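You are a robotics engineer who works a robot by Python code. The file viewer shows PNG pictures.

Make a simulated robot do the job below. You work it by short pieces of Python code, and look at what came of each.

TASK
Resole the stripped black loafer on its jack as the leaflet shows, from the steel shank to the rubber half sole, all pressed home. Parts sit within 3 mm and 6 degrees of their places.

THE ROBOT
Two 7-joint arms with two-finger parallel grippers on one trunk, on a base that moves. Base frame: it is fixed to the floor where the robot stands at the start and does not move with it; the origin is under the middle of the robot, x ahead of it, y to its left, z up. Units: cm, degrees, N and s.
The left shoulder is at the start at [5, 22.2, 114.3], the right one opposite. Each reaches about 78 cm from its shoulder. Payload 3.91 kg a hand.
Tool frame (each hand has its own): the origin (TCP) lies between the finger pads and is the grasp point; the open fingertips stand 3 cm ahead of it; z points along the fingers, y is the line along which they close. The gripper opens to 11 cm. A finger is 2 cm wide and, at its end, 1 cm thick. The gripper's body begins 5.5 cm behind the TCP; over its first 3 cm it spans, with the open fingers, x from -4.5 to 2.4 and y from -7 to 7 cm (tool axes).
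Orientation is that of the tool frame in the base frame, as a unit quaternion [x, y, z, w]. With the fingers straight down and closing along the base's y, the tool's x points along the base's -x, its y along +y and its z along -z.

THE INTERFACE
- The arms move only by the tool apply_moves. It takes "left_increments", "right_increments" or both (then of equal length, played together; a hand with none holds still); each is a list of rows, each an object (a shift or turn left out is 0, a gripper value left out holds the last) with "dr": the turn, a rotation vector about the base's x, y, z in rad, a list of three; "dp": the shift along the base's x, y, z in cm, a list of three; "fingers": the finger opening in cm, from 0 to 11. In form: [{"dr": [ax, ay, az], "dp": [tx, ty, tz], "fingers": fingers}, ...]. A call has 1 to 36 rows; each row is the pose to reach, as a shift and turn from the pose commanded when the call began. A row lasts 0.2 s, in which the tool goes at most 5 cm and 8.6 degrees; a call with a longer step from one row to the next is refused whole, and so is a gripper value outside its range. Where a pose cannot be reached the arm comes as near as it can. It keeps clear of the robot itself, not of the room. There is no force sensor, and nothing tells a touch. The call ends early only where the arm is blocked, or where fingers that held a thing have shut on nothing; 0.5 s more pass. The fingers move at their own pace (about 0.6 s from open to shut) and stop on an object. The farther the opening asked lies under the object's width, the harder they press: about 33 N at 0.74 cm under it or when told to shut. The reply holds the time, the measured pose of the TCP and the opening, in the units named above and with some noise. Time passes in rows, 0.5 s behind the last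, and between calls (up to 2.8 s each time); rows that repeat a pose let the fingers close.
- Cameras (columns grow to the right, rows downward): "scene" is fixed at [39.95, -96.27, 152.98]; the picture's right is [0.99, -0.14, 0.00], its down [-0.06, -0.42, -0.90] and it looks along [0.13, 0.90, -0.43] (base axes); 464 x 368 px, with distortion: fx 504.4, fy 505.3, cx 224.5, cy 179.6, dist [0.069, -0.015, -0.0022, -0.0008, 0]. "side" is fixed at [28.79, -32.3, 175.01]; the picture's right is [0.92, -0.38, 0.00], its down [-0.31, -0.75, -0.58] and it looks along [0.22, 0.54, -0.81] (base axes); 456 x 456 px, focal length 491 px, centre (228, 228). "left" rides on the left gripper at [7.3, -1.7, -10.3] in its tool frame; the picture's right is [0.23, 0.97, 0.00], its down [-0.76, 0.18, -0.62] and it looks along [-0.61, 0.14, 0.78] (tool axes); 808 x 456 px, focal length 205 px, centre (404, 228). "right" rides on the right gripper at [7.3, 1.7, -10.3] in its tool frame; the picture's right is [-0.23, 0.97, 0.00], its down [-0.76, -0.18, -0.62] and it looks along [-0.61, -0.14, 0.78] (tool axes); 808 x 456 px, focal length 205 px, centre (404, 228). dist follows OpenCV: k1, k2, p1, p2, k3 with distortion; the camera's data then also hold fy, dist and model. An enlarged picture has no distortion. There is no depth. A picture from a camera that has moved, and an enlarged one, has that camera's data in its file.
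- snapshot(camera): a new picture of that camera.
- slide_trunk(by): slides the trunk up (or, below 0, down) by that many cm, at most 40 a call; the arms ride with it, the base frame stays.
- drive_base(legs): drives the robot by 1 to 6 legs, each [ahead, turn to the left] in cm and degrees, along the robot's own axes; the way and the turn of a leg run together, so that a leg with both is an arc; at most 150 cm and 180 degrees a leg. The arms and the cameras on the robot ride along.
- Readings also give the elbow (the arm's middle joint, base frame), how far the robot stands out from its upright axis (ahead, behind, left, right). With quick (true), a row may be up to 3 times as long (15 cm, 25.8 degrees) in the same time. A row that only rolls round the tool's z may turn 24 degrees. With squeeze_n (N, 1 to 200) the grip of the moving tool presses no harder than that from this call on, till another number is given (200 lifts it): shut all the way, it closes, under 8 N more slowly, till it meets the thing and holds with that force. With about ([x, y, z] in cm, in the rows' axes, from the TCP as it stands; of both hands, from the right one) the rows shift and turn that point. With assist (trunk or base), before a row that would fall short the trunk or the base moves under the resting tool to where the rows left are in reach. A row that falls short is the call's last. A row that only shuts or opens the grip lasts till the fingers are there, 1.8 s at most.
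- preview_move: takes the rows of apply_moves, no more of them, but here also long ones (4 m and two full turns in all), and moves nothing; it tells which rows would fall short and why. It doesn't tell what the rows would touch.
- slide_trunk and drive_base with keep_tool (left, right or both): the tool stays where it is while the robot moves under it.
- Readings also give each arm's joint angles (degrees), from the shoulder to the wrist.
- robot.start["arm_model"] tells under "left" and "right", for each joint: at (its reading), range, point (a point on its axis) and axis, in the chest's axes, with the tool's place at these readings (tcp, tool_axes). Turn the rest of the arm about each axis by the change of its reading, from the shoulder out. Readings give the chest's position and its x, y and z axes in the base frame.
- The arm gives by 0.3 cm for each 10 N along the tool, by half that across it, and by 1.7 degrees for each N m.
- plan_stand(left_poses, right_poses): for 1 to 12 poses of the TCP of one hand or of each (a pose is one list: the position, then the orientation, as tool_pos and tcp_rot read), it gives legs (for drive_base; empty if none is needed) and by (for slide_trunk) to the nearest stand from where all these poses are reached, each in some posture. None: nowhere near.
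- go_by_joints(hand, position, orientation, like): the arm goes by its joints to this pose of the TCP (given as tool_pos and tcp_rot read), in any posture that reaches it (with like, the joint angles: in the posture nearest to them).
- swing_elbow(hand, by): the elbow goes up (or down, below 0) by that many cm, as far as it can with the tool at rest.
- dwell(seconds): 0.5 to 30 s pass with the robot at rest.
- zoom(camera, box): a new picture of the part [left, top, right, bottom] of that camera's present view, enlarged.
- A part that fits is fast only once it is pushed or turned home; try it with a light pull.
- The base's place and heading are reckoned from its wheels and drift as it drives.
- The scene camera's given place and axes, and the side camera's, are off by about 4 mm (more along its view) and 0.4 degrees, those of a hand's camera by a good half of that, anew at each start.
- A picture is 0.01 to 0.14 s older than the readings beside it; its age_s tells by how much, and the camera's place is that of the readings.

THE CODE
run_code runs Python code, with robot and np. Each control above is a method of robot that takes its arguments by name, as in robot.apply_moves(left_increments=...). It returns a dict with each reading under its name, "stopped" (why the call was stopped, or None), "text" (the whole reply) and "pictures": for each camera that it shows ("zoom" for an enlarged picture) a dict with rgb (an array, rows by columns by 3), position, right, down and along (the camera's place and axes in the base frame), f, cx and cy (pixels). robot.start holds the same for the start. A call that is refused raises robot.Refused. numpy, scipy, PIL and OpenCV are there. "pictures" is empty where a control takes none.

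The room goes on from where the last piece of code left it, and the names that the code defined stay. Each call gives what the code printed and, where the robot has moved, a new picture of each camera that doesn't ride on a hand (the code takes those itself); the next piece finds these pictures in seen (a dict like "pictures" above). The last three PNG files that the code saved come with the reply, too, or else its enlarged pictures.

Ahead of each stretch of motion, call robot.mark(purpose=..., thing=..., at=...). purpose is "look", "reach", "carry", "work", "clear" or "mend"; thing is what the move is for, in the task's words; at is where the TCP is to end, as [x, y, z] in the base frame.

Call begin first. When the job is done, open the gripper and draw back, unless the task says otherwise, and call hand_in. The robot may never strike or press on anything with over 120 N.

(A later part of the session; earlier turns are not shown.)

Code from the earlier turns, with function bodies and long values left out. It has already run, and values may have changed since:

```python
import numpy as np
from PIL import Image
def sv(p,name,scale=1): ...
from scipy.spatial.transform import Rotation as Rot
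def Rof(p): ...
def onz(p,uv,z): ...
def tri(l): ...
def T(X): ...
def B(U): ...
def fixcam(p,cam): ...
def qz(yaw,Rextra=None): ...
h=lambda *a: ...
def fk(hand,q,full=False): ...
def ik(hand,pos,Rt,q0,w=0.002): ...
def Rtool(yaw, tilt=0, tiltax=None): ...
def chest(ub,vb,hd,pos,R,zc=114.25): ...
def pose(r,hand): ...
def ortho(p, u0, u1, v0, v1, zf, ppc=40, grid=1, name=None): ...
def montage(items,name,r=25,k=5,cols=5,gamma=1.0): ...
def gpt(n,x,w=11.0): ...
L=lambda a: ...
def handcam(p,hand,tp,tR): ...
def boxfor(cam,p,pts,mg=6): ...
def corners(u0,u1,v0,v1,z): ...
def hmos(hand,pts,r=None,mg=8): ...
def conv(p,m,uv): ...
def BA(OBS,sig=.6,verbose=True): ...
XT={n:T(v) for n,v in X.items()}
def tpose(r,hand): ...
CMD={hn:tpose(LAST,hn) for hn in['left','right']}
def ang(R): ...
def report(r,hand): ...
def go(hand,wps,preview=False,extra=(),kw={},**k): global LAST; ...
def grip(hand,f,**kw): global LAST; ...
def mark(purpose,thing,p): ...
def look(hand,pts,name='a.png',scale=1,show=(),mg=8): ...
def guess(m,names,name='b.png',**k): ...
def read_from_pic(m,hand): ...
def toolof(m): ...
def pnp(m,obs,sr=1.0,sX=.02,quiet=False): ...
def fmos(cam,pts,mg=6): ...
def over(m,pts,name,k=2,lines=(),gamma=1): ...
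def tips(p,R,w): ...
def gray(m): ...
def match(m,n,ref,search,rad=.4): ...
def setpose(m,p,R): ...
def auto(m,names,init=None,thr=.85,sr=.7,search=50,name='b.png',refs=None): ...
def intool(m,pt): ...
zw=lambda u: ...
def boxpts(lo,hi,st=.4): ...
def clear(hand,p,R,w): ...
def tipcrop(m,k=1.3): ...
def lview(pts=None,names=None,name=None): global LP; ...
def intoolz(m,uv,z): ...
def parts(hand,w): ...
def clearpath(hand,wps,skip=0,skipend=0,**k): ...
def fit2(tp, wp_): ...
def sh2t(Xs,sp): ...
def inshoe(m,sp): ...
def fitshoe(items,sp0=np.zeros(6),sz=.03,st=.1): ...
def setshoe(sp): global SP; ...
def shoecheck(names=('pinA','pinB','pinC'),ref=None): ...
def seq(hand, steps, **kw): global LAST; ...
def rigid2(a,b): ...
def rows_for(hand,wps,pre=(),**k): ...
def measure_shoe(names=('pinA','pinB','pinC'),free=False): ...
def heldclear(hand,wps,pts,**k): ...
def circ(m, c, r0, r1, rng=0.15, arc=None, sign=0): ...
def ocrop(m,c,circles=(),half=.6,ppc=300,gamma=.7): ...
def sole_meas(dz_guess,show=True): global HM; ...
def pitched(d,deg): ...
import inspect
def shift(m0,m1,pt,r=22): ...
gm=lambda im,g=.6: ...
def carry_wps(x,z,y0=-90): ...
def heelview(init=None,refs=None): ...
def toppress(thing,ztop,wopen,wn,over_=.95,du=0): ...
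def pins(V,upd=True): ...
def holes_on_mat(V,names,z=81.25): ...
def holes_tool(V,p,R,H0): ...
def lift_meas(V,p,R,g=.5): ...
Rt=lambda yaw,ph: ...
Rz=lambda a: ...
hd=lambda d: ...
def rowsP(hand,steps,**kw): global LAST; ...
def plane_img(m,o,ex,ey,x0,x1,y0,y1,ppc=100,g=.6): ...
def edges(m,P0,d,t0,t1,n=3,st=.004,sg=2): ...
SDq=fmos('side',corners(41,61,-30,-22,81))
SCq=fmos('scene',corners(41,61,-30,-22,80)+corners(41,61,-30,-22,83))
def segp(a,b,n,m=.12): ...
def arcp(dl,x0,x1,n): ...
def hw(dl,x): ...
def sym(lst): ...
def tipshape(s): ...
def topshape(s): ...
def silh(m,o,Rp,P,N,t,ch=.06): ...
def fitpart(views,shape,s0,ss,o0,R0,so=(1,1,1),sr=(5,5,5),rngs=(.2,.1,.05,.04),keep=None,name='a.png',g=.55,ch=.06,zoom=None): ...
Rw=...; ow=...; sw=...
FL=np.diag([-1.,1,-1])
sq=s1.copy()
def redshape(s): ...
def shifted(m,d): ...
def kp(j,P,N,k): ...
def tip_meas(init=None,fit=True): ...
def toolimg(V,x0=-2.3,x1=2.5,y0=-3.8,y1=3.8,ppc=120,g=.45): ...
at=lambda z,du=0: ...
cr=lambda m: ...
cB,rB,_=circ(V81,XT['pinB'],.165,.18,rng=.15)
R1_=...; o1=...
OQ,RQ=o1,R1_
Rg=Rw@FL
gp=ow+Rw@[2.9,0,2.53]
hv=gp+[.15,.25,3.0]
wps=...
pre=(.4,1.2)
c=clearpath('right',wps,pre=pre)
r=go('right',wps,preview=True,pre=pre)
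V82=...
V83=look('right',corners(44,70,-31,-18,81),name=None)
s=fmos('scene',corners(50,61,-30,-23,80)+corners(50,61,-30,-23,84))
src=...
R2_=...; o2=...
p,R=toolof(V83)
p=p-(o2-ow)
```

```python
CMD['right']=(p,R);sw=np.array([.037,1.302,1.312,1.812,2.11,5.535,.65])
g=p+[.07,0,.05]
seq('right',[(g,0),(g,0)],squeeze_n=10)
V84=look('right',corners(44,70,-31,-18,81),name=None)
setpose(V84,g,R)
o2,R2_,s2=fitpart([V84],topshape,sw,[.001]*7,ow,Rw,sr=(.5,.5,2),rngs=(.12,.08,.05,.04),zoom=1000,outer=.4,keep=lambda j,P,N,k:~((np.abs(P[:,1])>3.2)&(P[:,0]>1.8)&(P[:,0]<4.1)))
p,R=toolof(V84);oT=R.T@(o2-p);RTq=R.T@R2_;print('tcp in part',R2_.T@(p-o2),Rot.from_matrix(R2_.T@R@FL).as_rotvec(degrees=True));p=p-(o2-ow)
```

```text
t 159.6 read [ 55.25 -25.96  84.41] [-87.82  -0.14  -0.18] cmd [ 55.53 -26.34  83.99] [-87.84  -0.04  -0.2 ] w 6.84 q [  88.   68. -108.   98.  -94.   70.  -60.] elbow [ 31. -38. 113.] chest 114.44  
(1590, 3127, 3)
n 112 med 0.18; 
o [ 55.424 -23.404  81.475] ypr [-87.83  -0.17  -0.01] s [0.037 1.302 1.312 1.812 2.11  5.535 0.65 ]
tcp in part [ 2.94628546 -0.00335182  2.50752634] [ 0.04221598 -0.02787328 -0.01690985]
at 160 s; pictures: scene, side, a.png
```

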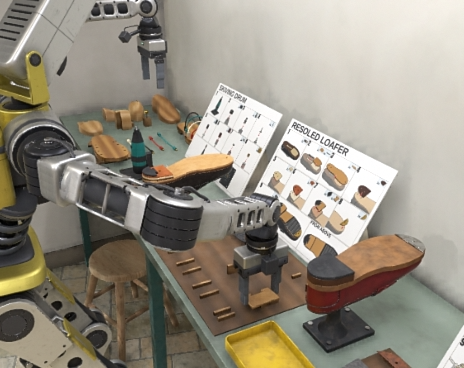

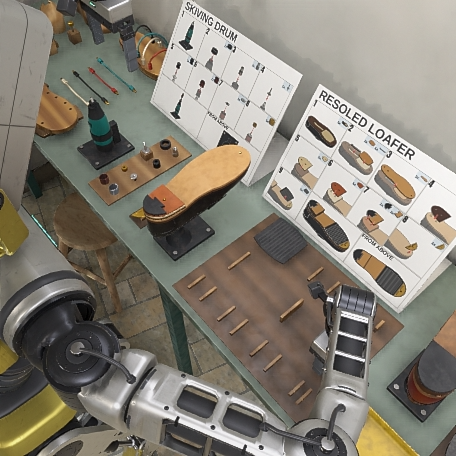

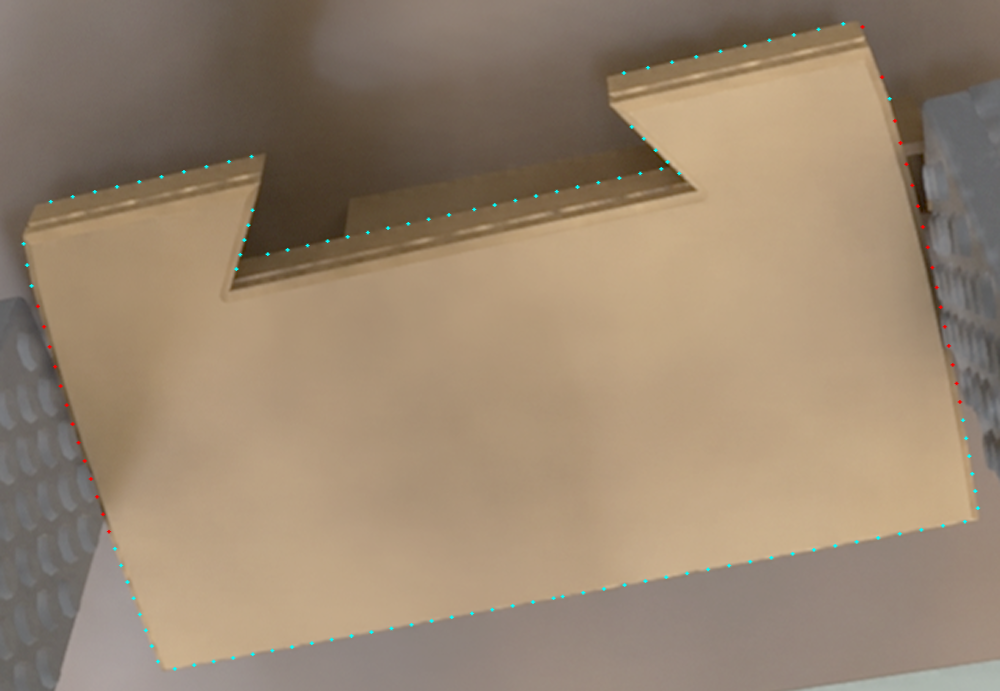

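```python
CMD['right']=(p,R);hT=oT+RTq@[3.123,0,0]
Rp=Rz(1.7)@RTq.T;tp=np.r_[XT['pinB'][:2],98.0]-Rp@hT;print(tp,ang(Rp))
ta=tp-[.05,.25,0]
wps=[(p+[-.1,.5,5.5],Rtool(-85),None),(np.array([49.5,2.5,101.5]),Rtool(-26),None),(np.array([ta[0]+.1,ta[1]-.8,102.4]),Rz(-1)@Rp,None),(ta,Rp,None)]
tpts=np.array([[a,b,3.2] for a in np.arange(-2.6,1.7,.5) for b in np.arange(-3.6,3.7,.6)])
c=clearpath('right',wps,pre=(.3,));heldclear('right',wps,tpts,pre=(.3,))
r=go('right',wps,preview=True,pre=(.3,))
def top_meas(init=None):
    V,p,R=heelview(init=init)
    oq_,Rq_,_=fitpart([V],tipshape,sq,[.001]*6,OQ,RQ,so=(1,1,.003),sr=(.05,.05,2),rngs=(.1,.06,.04),name=None,keep=lambda j,P,N,k:(P[:,0]<9))
    pin=XT['pinB']+(oq_+Rq_@[3.1,0,0])-(OQ+RQ@[3.1,0,0])
    e=p+R@(hT+RTq@[0,0,-.65])-pin
    print('pin shift',(pin-XT['pinB']).round(3),'e',e.round(3),'yaw',hd((R@RTq)[:,0]).round(2),'tip yaw',hd(Rq_[:,0]).round(2))
    a,b=toolimg(V84,0,6,ppc=120,g=.6),toolimg(V,0,6,ppc=120,g=.6);df=np.clip(128+2*(b.astype(int)-a),0,255).astype(np.uint8);Image.fromarray(np.hstack([b,df])).save('a.png')
    pp,RR=p,R;Rp_=RR@RTq;o=pp+RR@oT;ex,ey=Rp_[:,0],Rp_[:,1]
    print('front',[edges(V,o+y*ey,ex,5.3,5.7,1)[0][0] for y in(-3,3)],'rear',[edges(V,o+y*ey,ex,.9,1.5,4) for y in(-2.3,2.3)])
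    return V,p,R,e
if 'every row is in reach' in r['text']:
    mark('carry','tan heel top piece',tp-[0,0,1.17])
    go('right',wps,pre=(.3,))
    V85,p,R,e=top_meas();sv(V85,'b.png',1)
```

```text
[ 48.09746267  16.2284072  100.50752634] [ 1.68 -0.03  0.04]
{'body': 9.3, 'blk': 9.81, 'cam': 14.15, 'carr': 8.1, 'wrist': 18.8} fingers [36.3 36.2 35.7 33.5 29.7 25.8 22.  18.4 14.9 11.6  7.9  4.5  2.1  2.3  2.2  1.2  0.7]
held [36.7 36.4 35.7 33.3 29.6 25.9 22.3 18.8 15.5 12.1  8.5  5.1  2.4  2.2  2.1  1.1  0.6] umax 59.2
17 every row is in reach
t 163.4 read [ 47.75  16.39 100.84] [ 1.81 -0.1  -0.13] cmd [ 48.05  15.98 100.51] [ 1.68 -0.03  0.04] w 6.84 q [102.   6. -92.  98. -78.  88. -89.] elbow [ 47. -13. 120.] chest 114.36  
(1252, 1758, 3)
{'eH': [-0.1, -0.1], 'eN': [0.0, 0.0], 'eF': [0.1, 0.2], 'uNB': [-0.1, -0.1], 'pm1': [-0.0, 0.1], 'pm2': [0.2, -0.3], 'pm3': [-0.3, 0.1], 'pm4': [0.1, -0.1], 'ra1': [0.0, 0.2], 'ra2': [0.2, -0.1], 'ra3': [-0.1, -0.1], 'ra4': [-0.0, 0.1], 'ra5': [0.1, 0.2], 'ra7': [-0.1, -0.1], 'mN2': [0.1, -0.1], 'er1': [0.0, 0.1], 'er2': [-0.3, 0.1]}
PnP [ 48.005  16.387 100.612] [ 1.65 -0.03 -0.13] tip [48.006 16.38  97.612] | read [ 47.68  16.54 101.01] [ 1.75 -0.06 -0.  ] | diff [ 0.32 -0.16 -0.4 ] | vs cmd [-0.04  0.41  0.1 ]
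n 94 med 0.25; 
o [45.149 16.145 96.857] ypr [ 1.55 -0.09 -0.01] s [0.035 1.205 1.213 1.726 2.008 0.578]
pin shift [ 0.005 -0.002  0.   ] e [-0.098  0.151  0.901] yaw 1.67 tip yaw 1.55
front [5.492, 5.496] rear [[(1.056, 0.42), (1.18, 0.13), (1.208, 0.17), (1.26, 0.33)], [(1.056, 0.53), (1.18, 0.19), (1.212, 0.22), (1.26, 0.34)]]
at 163 s; pictures: scene, side, a.png, b.png
```

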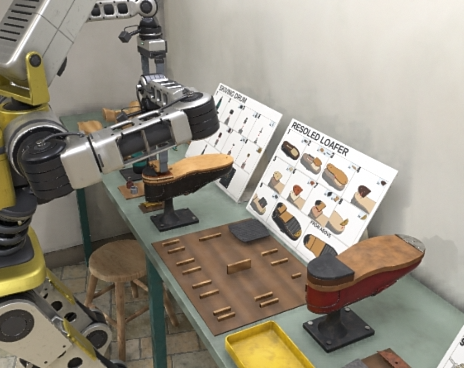

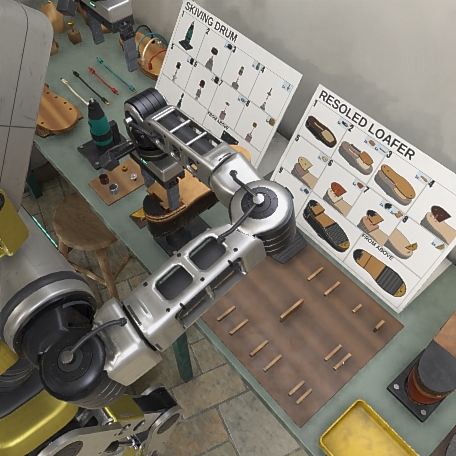

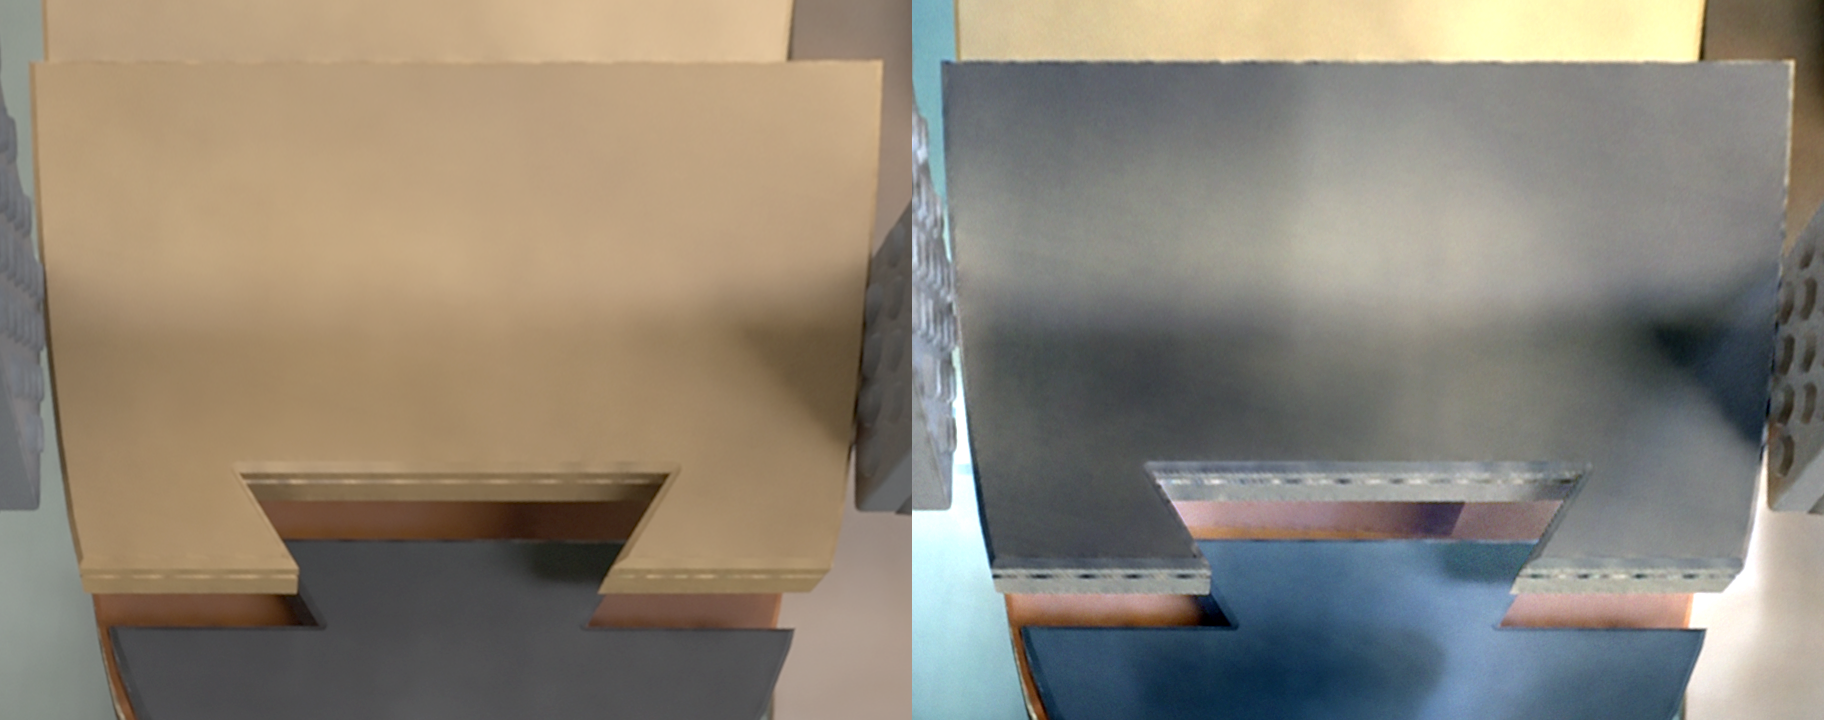

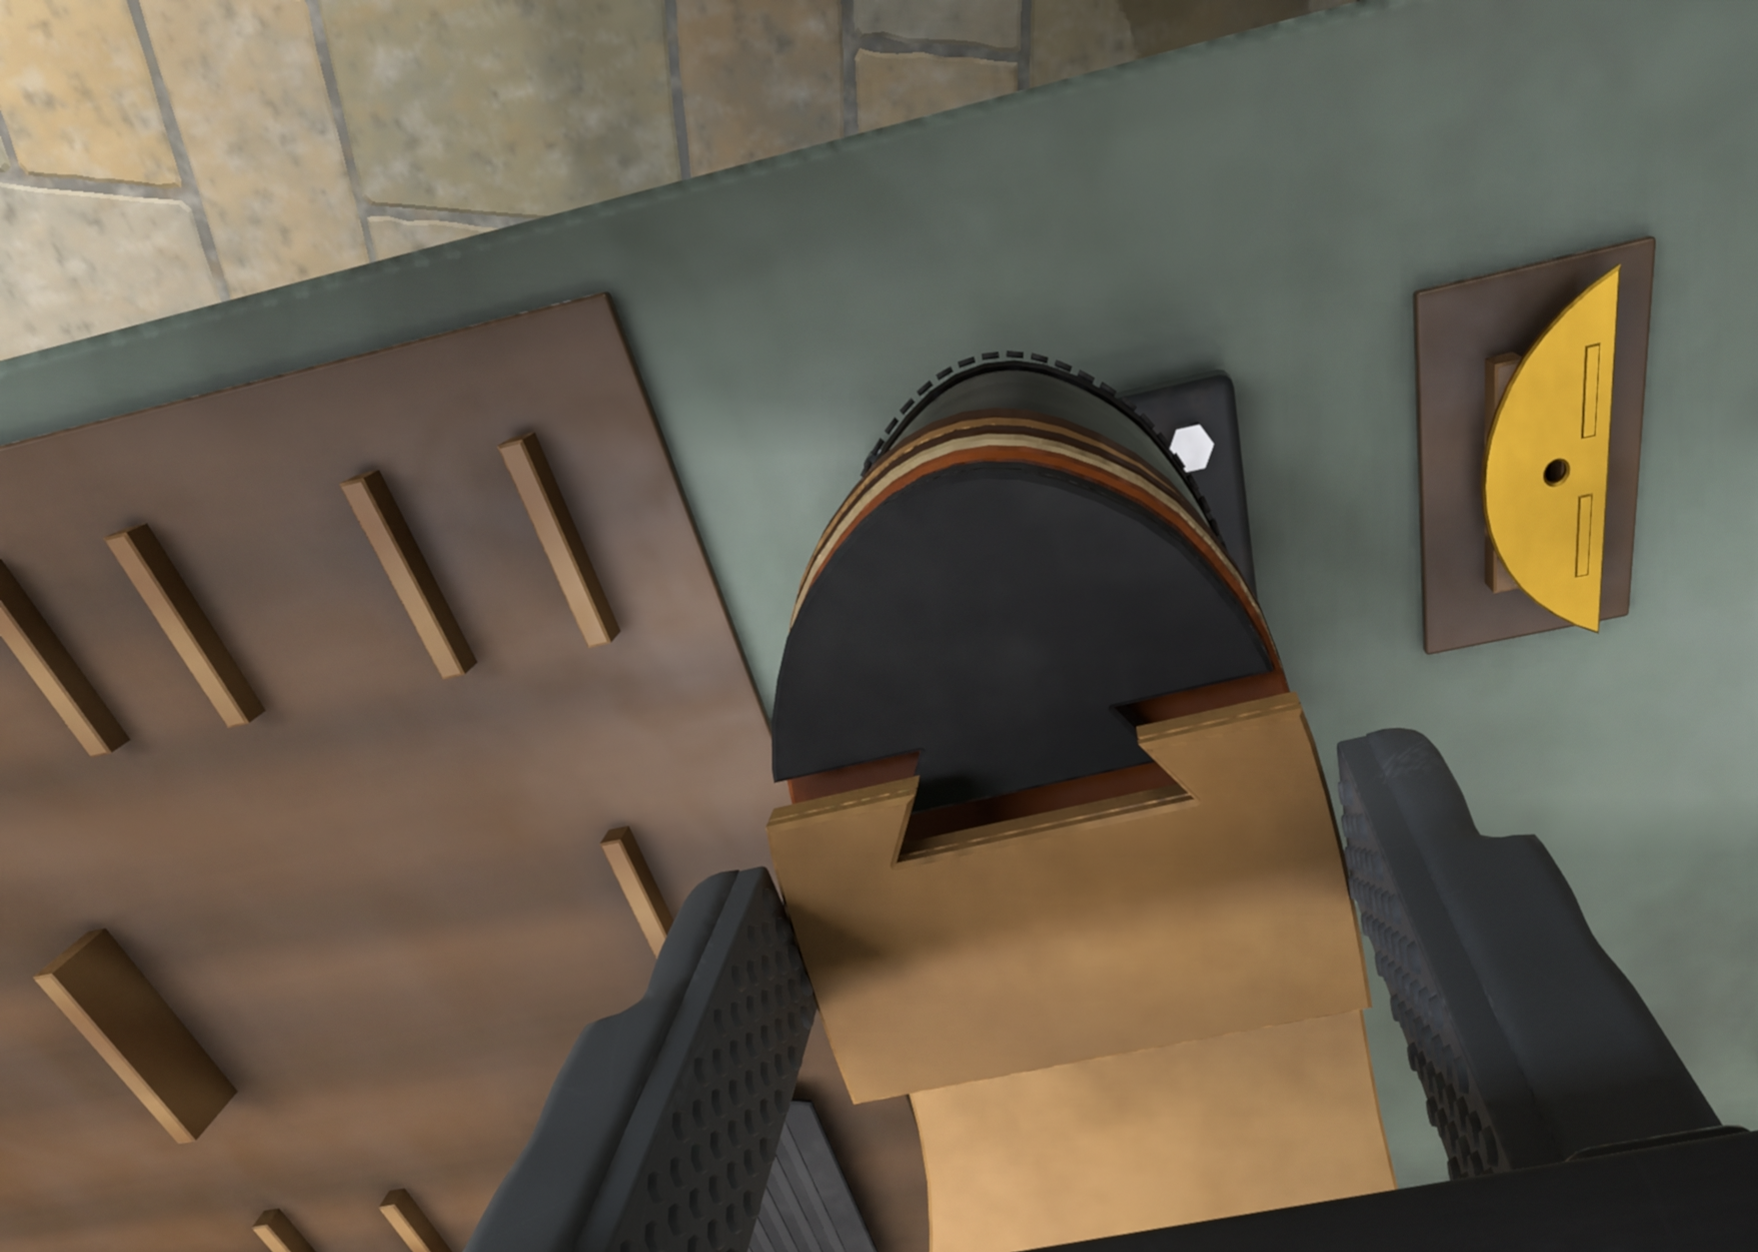

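```python
CMD['right']=(p,R);d=np.array([.08,-.125,-.48])
seq('right',[(p+d*[.7,.7,.5],None),(p+d,None)])
V86,p,R,e=top_meas()
if np.abs(e[:2]).max()<.07:
    CMD['right']=(p,R);d=np.array([-e[0]-.01,-e[1]*.8,-(e[2]-.08)])
    seq('right',[(p+d*[1,1,.4],None),(p+d,None)])
    V87,p,R,e=top_meas()
```

```text
t 164.2 read [ 47.98  16.19 100.49] [ 1.58 -0.11 -0.02] cmd [ 48.08  16.26 100.13] [ 1.65 -0.03 -0.13] w 6.84 q [102.   6. -92.  98. -79.  88. -90.] elbow [ 47. -12. 120.] chest 114.36  
(1278, 1786, 3)
{'eH': [0.0, 0.2], 'eN': [0.0, -0.1], 'eF': [0.1, 0.3], 'uNB': [-0.1, -0.1], 'pm1': [-0.1, -0.0], 'pm2': [0.1, -0.1], 'pm3': [-0.2, -0.2], 'pm4': [0.0, 0.1], 'ra1': [-0.0, 0.2], 'ra2': [0.1, 0.0], 'ra3': [-0.2, 0.2], 'ra4': [-0.1, 0.0], 'ra5': [0.1, -0.0], 'ra7': [0.0, 0.0], 'mN2': [0.4, -0.3], 'er1': [-0.2, -0.1], 'er2': [-0.0, -0.0]}
PnP [ 48.152  16.205 100.172] [ 1.61 -0.1  -0.08] tip [48.157 16.201 97.172] | read [ 47.88  16.28 100.66] [ 1.64 -0.15  0.07] | diff [ 0.27 -0.07 -0.49] | vs cmd [ 0.07 -0.06  0.04]
n 94 med 0.37; 
o [45.143 16.148 96.857] ypr [ 1.55 -0.09 -0.01] s [0.035 1.205 1.213 1.726 2.008 0.578]
pin shift [-0.     0.001  0.   ] e [ 0.059 -0.031  0.461] yaw 1.62 tip yaw 1.55
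front [5.496, 5.468] rear [[(1.056, 0.33), (1.18, 0.13), (1.212, 0.12), (1.26, 0.38)], [(1.056, 0.41), (1.18, 0.29), (1.212, 0.29), (1.256, 0.42)]]
t 164.8 read [ 47.72  16.21 100.11] [ 1.58 -0.1  -0.13] cmd [48.08 16.23 99.79] [ 1.61 -0.1  -0.08] w 6.84 q [102.   6. -92.  98. -79.  87. -89.] elbow [ 47. -12. 120.] chest 114.36  
(1274, 1796, 3)
{'eH': [-0.1, -0.0], 'eN': [0.1, -0.0], 'eF': [0.0, 0.1], 'uNB': [-0.0, 0.0], 'pm1': [-0.0, 0.0], 'pm2': [-0.0, -0.2], 'pm3': [-0.3, 0.2], 'pm4': [0.1, 0.0], 'ra1': [0.1, 0.3], 'ra2': [-0.0, 0.0], 'ra3': [-0.1, 0.0], 'ra4': [-0.0, 0.1], 'ra5': [-0.2, -0.0], 'ra7': [0.1, -0.2], 'mN2': [0.3, -0.1], 'er1': [-0.0, -0.0], 'er2': [0.0, -0.1]}
PnP [48.033 16.221 99.801] [ 1.6  -0.12 -0.1 ] tip [48.039 16.216 96.801] | read [ 47.91  16.36 100.33] [ 1.78 -0.29 -0.06] | diff [ 0.13 -0.14 -0.53] | vs cmd [-0.05 -0.01  0.01]
n 93 med 0.45; 
o [45.145 16.142 96.857] ypr [ 1.63 -0.09 -0.01] s [0.035 1.205 1.213 1.726 2.008 0.578]
pin shift [ 0.002 -0.001  0.   ] e [-0.061 -0.014  0.091] yaw 1.62 tip yaw 1.63
front [5.496, 5.496] rear [[(1.06, 0.36), (1.176, 0.73), (1.212, 0.52), (1.26, 0.54)], [(1.02, 0.35), (1.176, 0.7), (1.212, 0.51), (1.256, 0.55)]]
at 165 s; pictures: scene, side, a.png
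```

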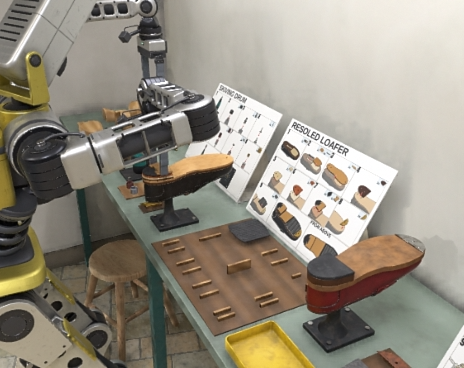

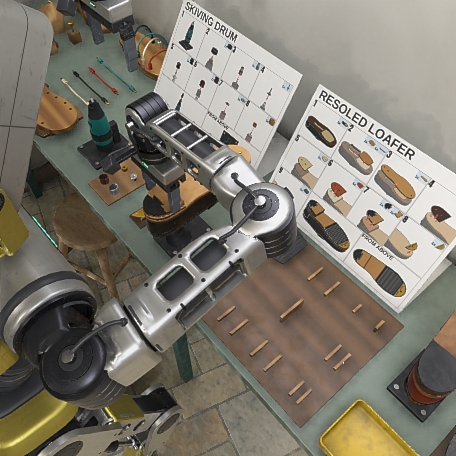

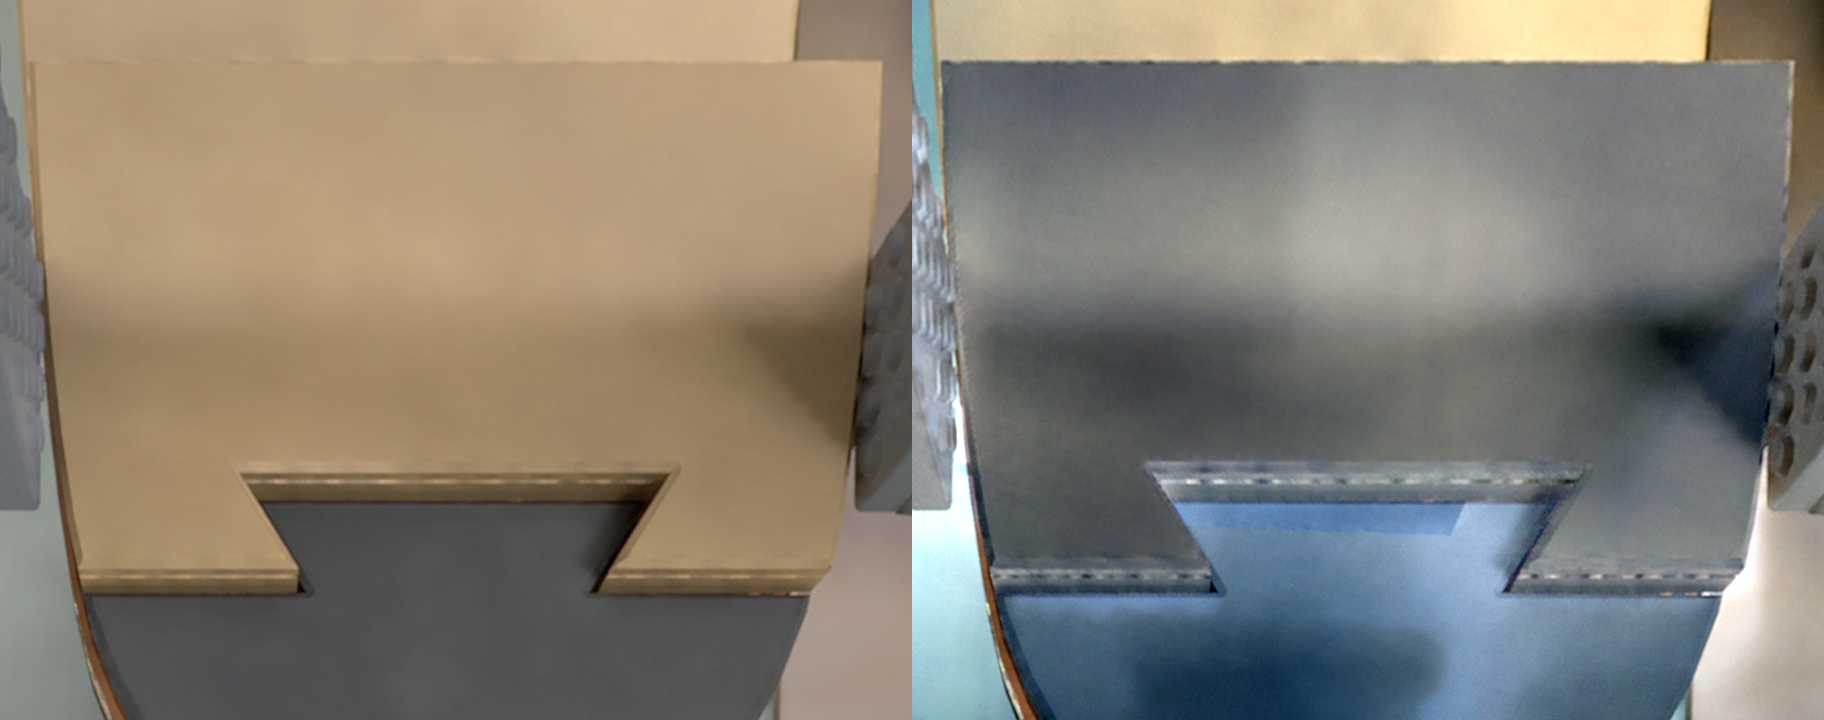

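```python
CMD['right']=(p,R);d=np.array([.04,.012,-.06])
seq('right',[(p+d,None)])
V88,p,R,e=top_meas()
if np.abs(e[:2]).max()<.04:
    CMD['right']=(p,R);d=np.array([-e[0]*.6,-e[1]*.6,0])
    seq('right',[(p+d+[0,0,-.1],None),(p+d+[0,0,-.28],None)])
    V89,p,R,e=top_meas()
s=fmos('scene',corners(42,53,11,21,94)+corners(42,53,11,21,99));over(s,[],'c.png',3,gamma=.6)
```

```text
t 165.1 read [ 47.71  16.21 100.11] [ 1.58 -0.1  -0.13] cmd [48.07 16.23 99.74] [ 1.6  -0.12 -0.1 ] w 6.84 q [102.   6. -92.  98. -79.  87. -89.] elbow [ 47. -12. 120.] chest 114.36  
(1273, 1795, 3)
{'eH': [-0.0, -0.1], 'eN': [-0.0, 0.0], 'eF': [0.0, 0.1], 'uNB': [0.0, -0.2], 'pm1': [0.1, 0.0], 'pm2': [0.1, -0.1], 'pm3': [-0.4, -0.0], 'pm4': [0.2, 0.2], 'ra1': [-0.1, 0.1], 'ra2': [-0.0, -0.0], 'ra3': [-0.0, -0.1], 'ra4': [-0.0, 0.3], 'ra5': [0.1, 0.0], 'ra7': [-0.1, -0.0], 'mN2': [0.3, 0.1], 'er1': [-0.1, -0.2], 'er2': [-0.1, -0.2]}
PnP [47.999 16.232 99.744] [ 1.61 -0.11 -0.08] tip [48.004 16.227 96.744] | read [ 47.91  16.37 100.34] [ 1.78 -0.27 -0.04] | diff [ 0.09 -0.14 -0.59] | vs cmd [-0.07 -0.    0.  ]
n 88 med 0.25; 
o [45.145 16.136 96.857] ypr [ 1.58 -0.09 -0.01] s [0.035 1.205 1.213 1.726 2.008 0.578]
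pin shift [ 0.001 -0.009  0.   ] e [-0.095  0.006  0.033] yaw 1.63 tip yaw 1.58
front [5.492, 5.508] rear [[(1.104, 0.44), (1.18, 0.54), (1.212, 0.38), (1.256, 0.55)], [(1.112, 0.52), (1.176, 0.69), (1.212, 0.52), (1.256, 0.65)]]
at 165 s; pictures: scene, side, a.png, c.png
```

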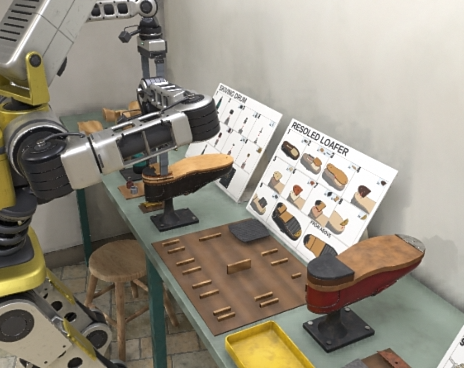

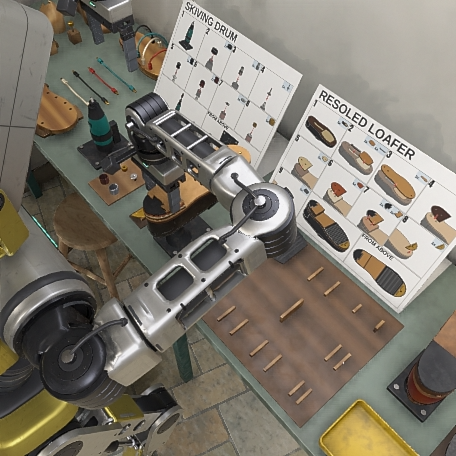

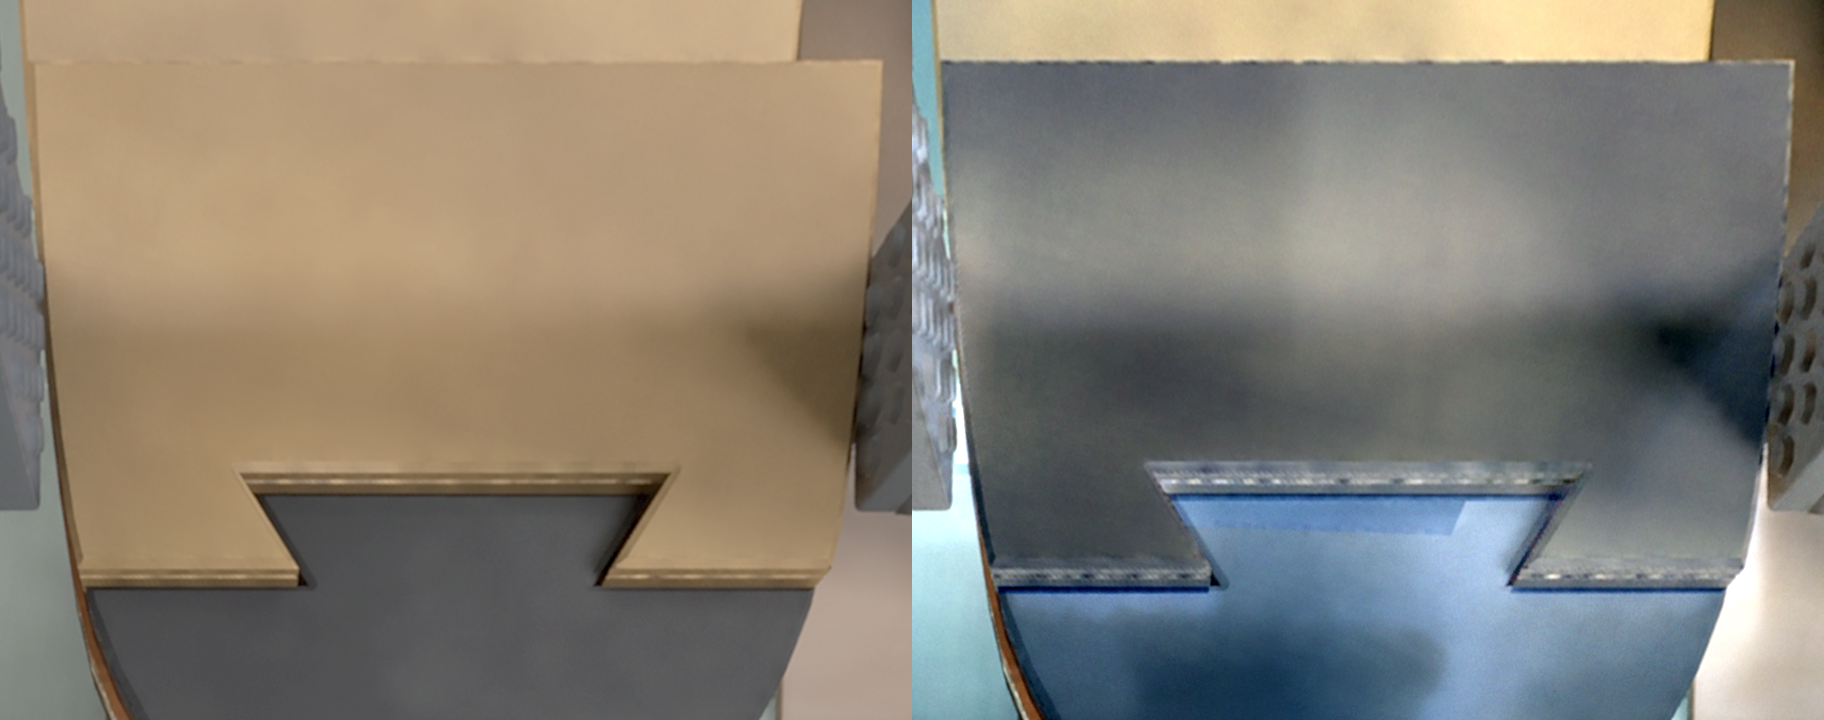

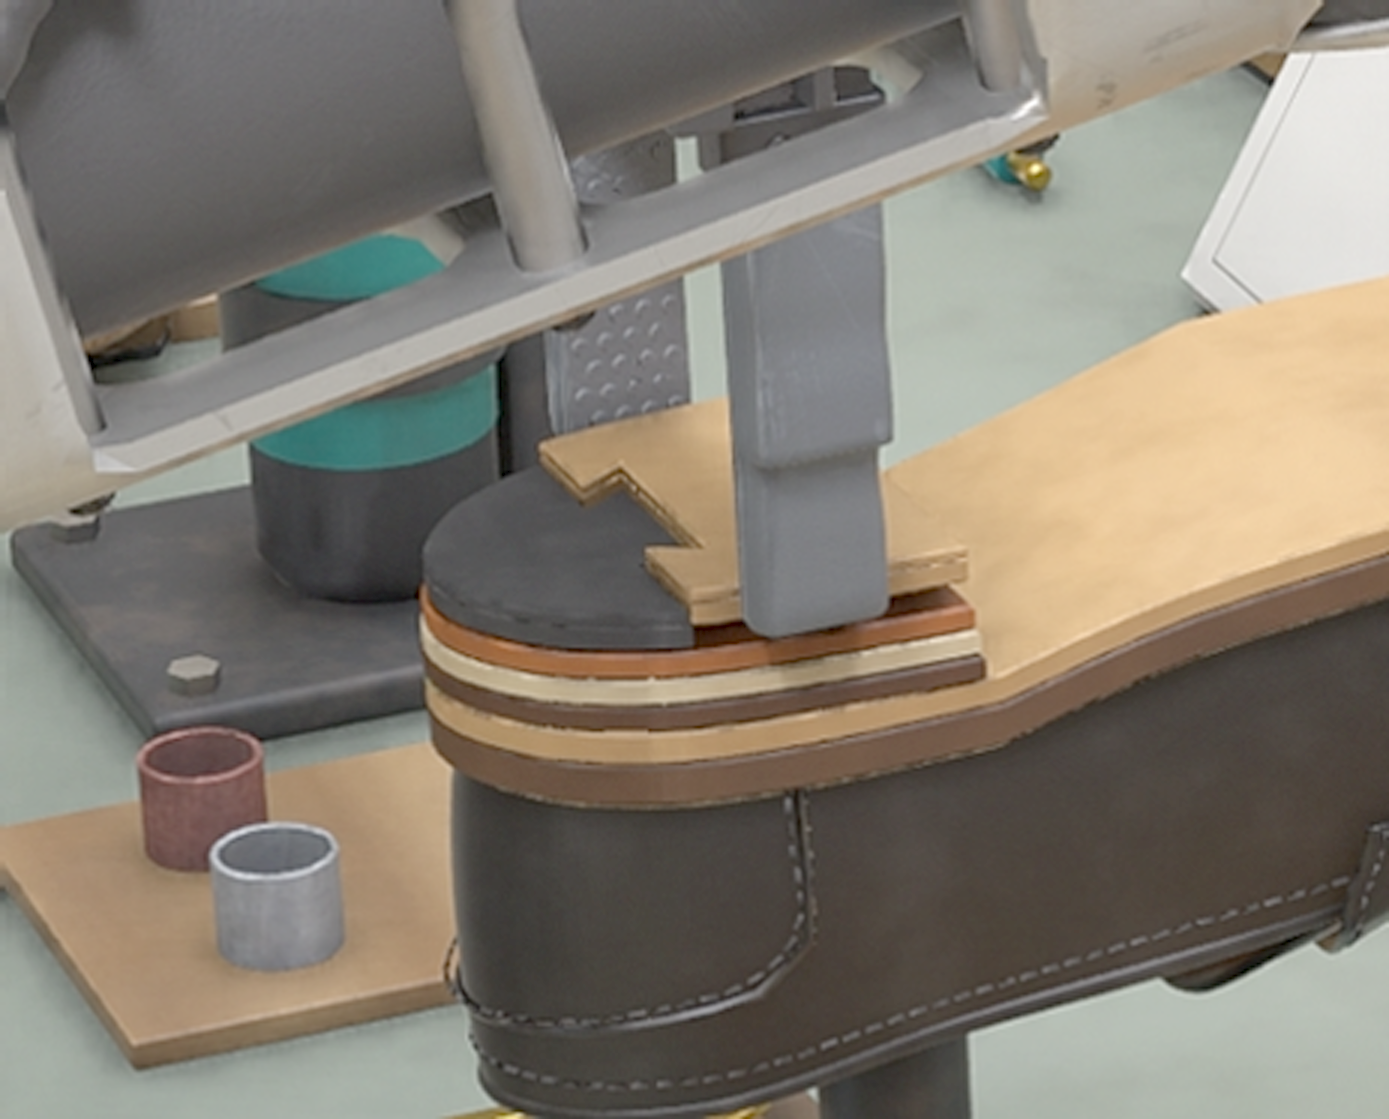

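```python
CMD['right']=(p,R);d=np.array([.095,-.003,0])
seq('right',[(p+d,None)])
V89,p,R,e=top_meas()
if np.abs(e[:2]).max()<.04:
    CMD['right']=(p,R);d=np.array([-e[0]*.6,-e[1]*.6,0])
    seq('right',[(p+d+[0,0,-.1],None),(p+d+[0,0,-.28],None)])
    V90,p,R,e=top_meas()
s=fmos('scene',corners(42,53,11,21,94)+corners(42,53,11,21,99));over(s,[],'c.png',3,gamma=.6)
```

```text
t 165.5 read [ 47.76  16.3  100.21] [ 1.58 -0.1  -0.13] cmd [48.09 16.23 99.74] [ 1.61 -0.11 -0.08] w 6.84 q [101.   6. -92.  98. -79.  87. -89.] elbow [ 47. -13. 120.] chest 114.36  
(1273, 1790, 3)
{'eH': [-0.0, -0.1], 'eN': [0.2, 0.1], 'eF': [0.1, 0.1], 'uNB': [0.1, -0.4], 'pm1': [-0.3, -0.2], 'pm2': [0.2, -0.0], 'pm3': [-0.2, -0.1], 'pm4': [0.2, 0.1], 'ra1': [-0.1, -0.1], 'ra2': [0.1, 0.0], 'ra3': [0.1, 0.0], 'ra4': [-0.1, 0.1], 'ra5': [-0.1, 0.0], 'ra7': [-0.0, 0.2], 'mN2': [0.1, 0.1], 'er1': [-0.1, -0.1], 'er2': [-0.1, 0.0]}
PnP [48.029 16.249 99.752] [ 1.6  -0.11 -0.07] tip [48.035 16.246 96.752] | read [ 47.73  16.42 100.22] [ 1.69 -0.14 -0.09] | diff [ 0.3  -0.17 -0.47] | vs cmd [-0.06  0.02  0.01]
n 96 med 0.64; 
o [45.11  16.166 96.857] ypr [ 1.53 -0.09 -0.01] s [0.035 1.205 1.213 1.726 2.008 0.578]
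pin shift [-0.034  0.018  0.   ] e [-0.03  -0.004  0.042] yaw 1.62 tip yaw 1.53
front [5.496, 5.492] rear [[(1.068, 0.31), (1.18, 0.72), (1.212, 0.47), (1.256, 0.49)], [(1.08, 0.41), (1.176, 0.8), (1.212, 0.51), (1.26, 0.44)]]
t 166.0 read [47.92 16.23 99.91] [ 1.58  0.   -0.  ] cmd [48.05 16.25 99.47] [ 1.6  -0.11 -0.07] w 6.84 q [101.   6. -93.  98. -79.  87. -90.] elbow [ 47. -13. 120.] chest 114.37  
(1287, 1812, 3)
{'eH': [-0.0, -0.1], 'eN': [0.0, 0.0], 'eF': [0.1, 0.1], 'uNB': [0.1, -0.3], 'pm1': [-0.3, 0.2], 'pm2': [0.1, -0.2], 'pm3': [-0.2, 0.1], 'pm4': [0.2, 0.1], 'ra1': [0.0, 0.1], 'ra2': [-0.1, 0.1], 'ra3': [-0.0, -0.1], 'ra4': [-0.1, -0.0], 'ra5': [-0.0, 0.1], 'ra7': [-0.0, 0.0], 'mN2': [0.3, -0.0], 'er1': [-0.0, -0.1], 'er2': [-0.1, -0.0]}
PnP [48.147 16.236 99.621] [ 1.62 -0.05 -0.06] tip [48.15  16.233 96.621] | read [ 47.85  16.36 100.07] [ 1.68 -0.08  0.02] | diff [ 0.3  -0.12 -0.45] | vs cmd [ 0.1  -0.02  0.15]
n 93 med 0.8; 
o [45.141 16.144 96.857] ypr [ 1.55 -0.09 -0.01] s [0.035 1.205 1.213 1.726 2.008 0.578]
pin shift [-0.002 -0.003  0.   ] e [ 0.053  0.005 -0.089] yaw 1.63 tip yaw 1.55
front [5.476, 5.452] rear [[(0.976, 0.25), (1.068, 0.37), (1.196, 0.31), (1.28, 0.36)], [(1.068, 0.69), (1.196, 0.82), (1.232, 0.52), (1.28, 0.43)]]
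at 166 s; pictures: scene, side, a.png, c.png
```

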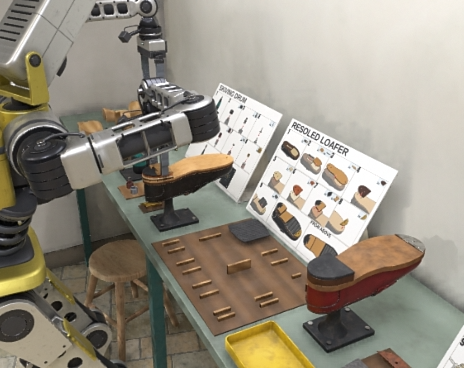

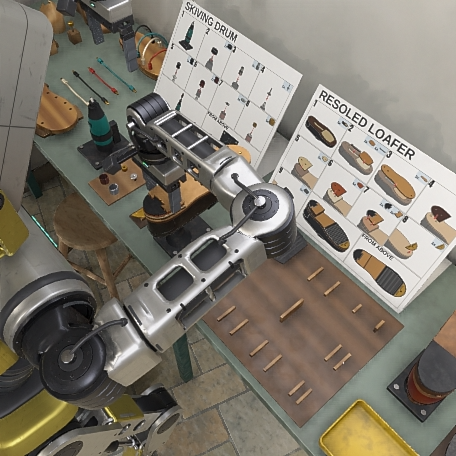

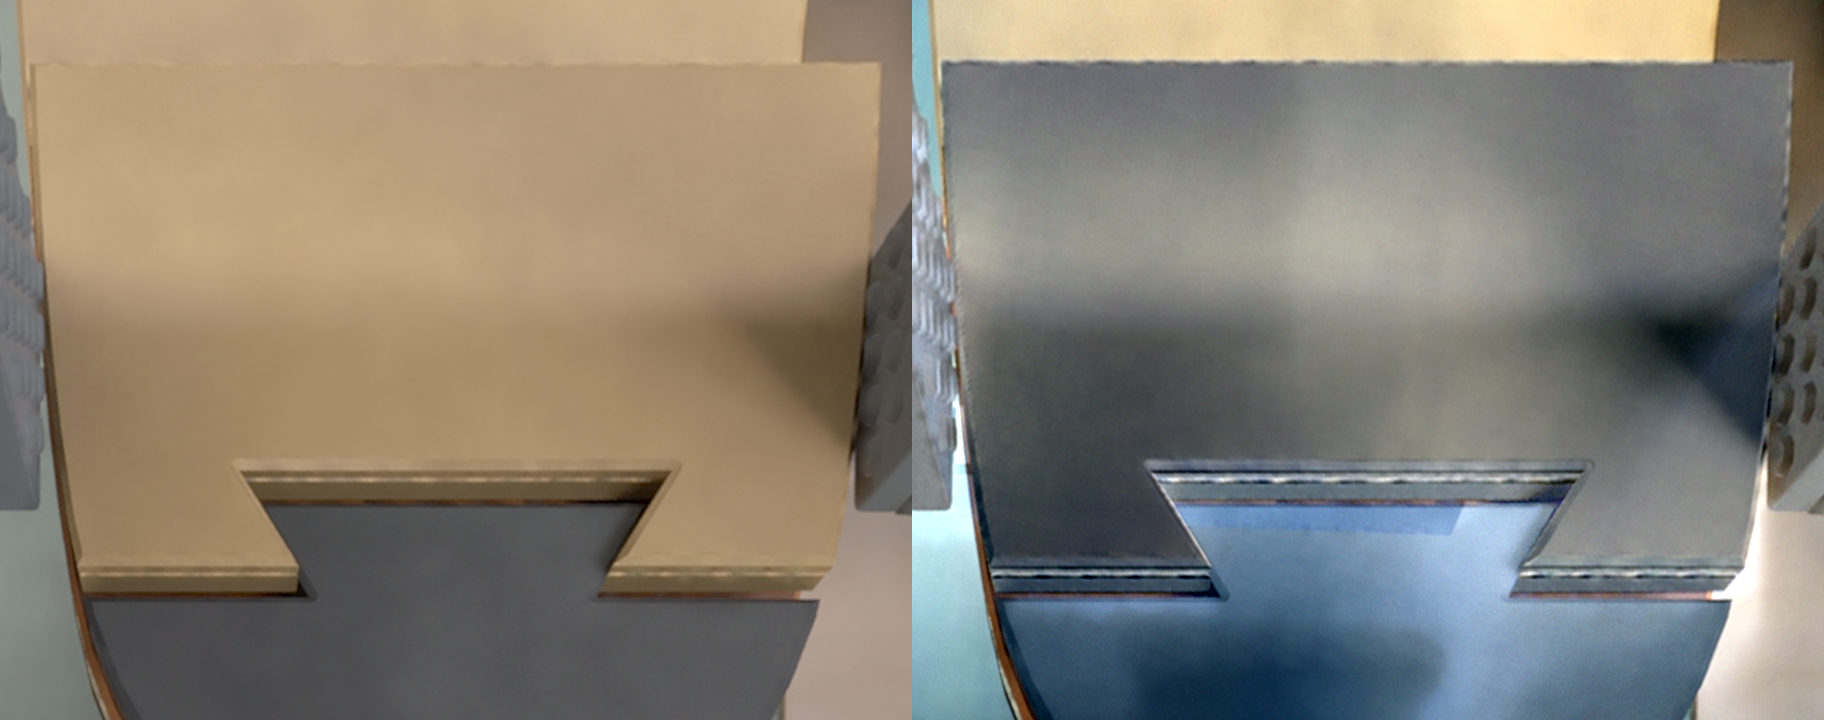

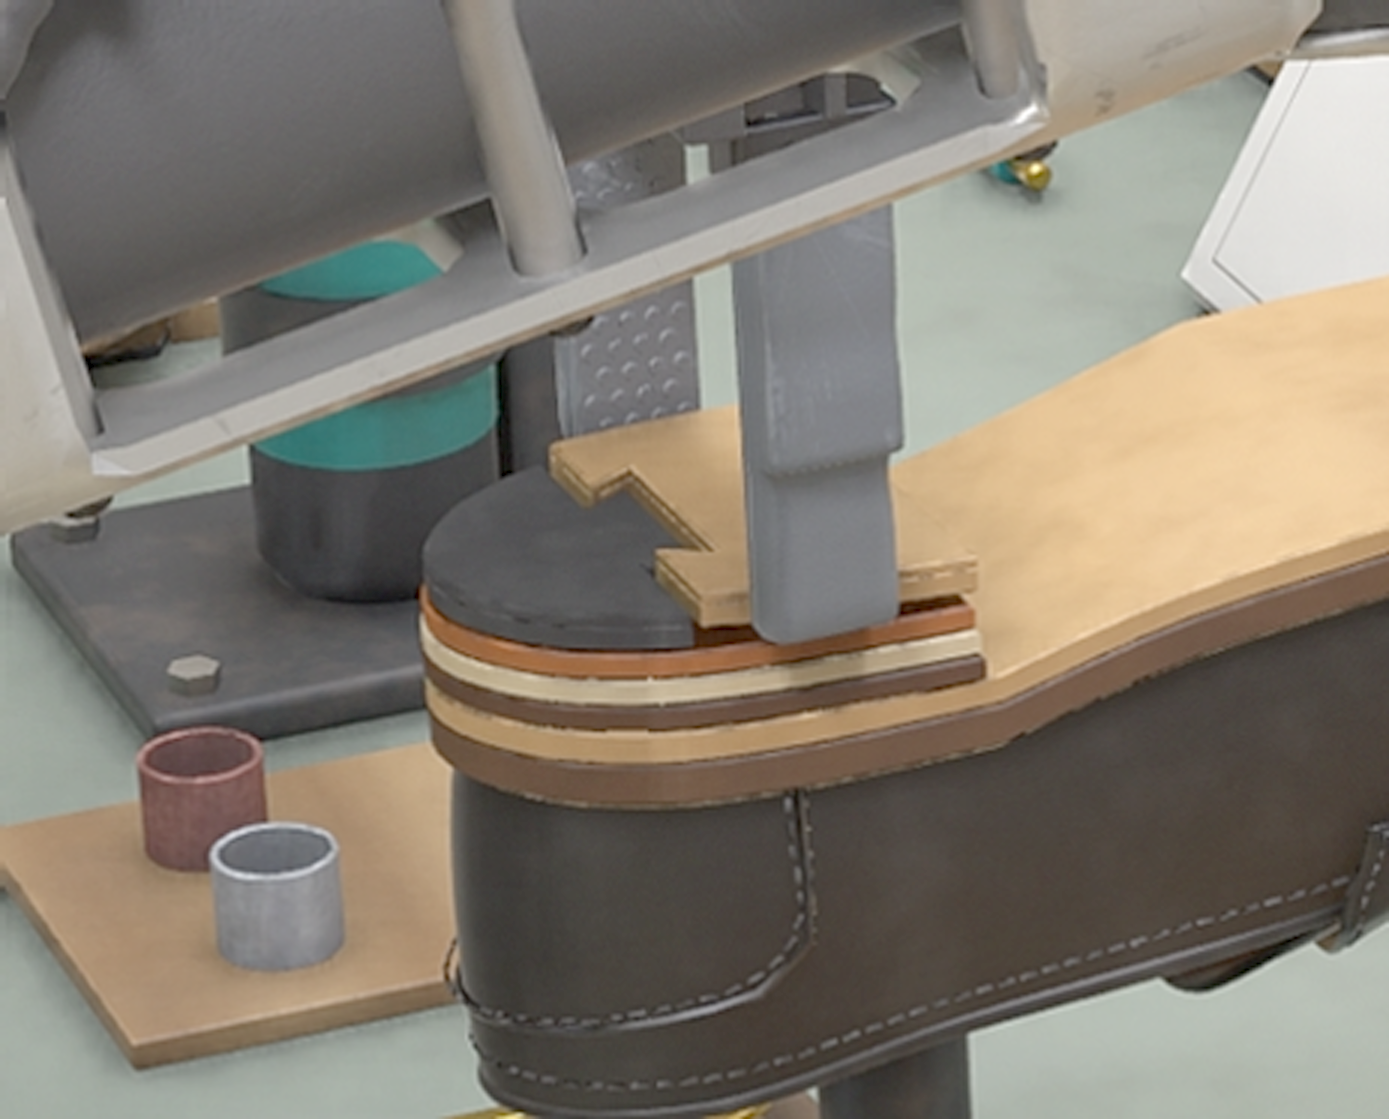

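```python
import inspect
V91,p,R,e=top_meas(init=(p,R))
print(p,CMD['right'][0])
lview([XT['pinB']],['top']) if False else None
```

```text
(1287, 1812, 3)
{'eH': [-0.0, -0.1], 'eN': [0.1, 0.1], 'eF': [0.2, 0.1], 'uNB': [0.1, -0.3], 'pm1': [-0.3, 0.2], 'pm2': [0.1, -0.2], 'pm3': [-0.2, 0.1], 'pm4': [0.2, 0.2], 'ra1': [0.0, 0.1], 'ra2': [-0.0, 0.1], 'ra3': [-0.1, -0.0], 'ra4': [-0.1, -0.0], 'ra5': [0.0, 0.1], 'ra7': [-0.0, 0.0], 'mN2': [0.3, -0.0], 'er1': [-0.0, -0.1], 'er2': [-0.2, -0.0]}
PnP [48.149 16.236 99.622] [ 1.62 -0.04 -0.06] tip [48.151 16.233 96.622] | read [ 47.85  16.36 100.07] [ 1.68 -0.08  0.02] | diff [ 0.3  -0.12 -0.45] | vs cmd [ 0.1  -0.02  0.15]
n 90 med 0.66; 
o [45.143 16.148 96.857] ypr [ 1.41 -0.09 -0.01] s [0.035 1.205 1.213 1.726 2.008 0.578]
pin shift [-0.001 -0.007  0.   ] e [ 0.053  0.01  -0.089] yaw 1.63 tip yaw 1.41
front [5.476, 5.456] rear [[(0.972, 0.23), (1.068, 0.4), (1.2, 0.31), (1.28, 0.36)], [(1.068, 0.72), (1.196, 0.78), (1.232, 0.5), (1.28, 0.42)]]
[48.14885882 16.23638761 99.62186222] [48.04686454 16.25154151 99.4720828 ]
at 166 s; pictures: a.png
```

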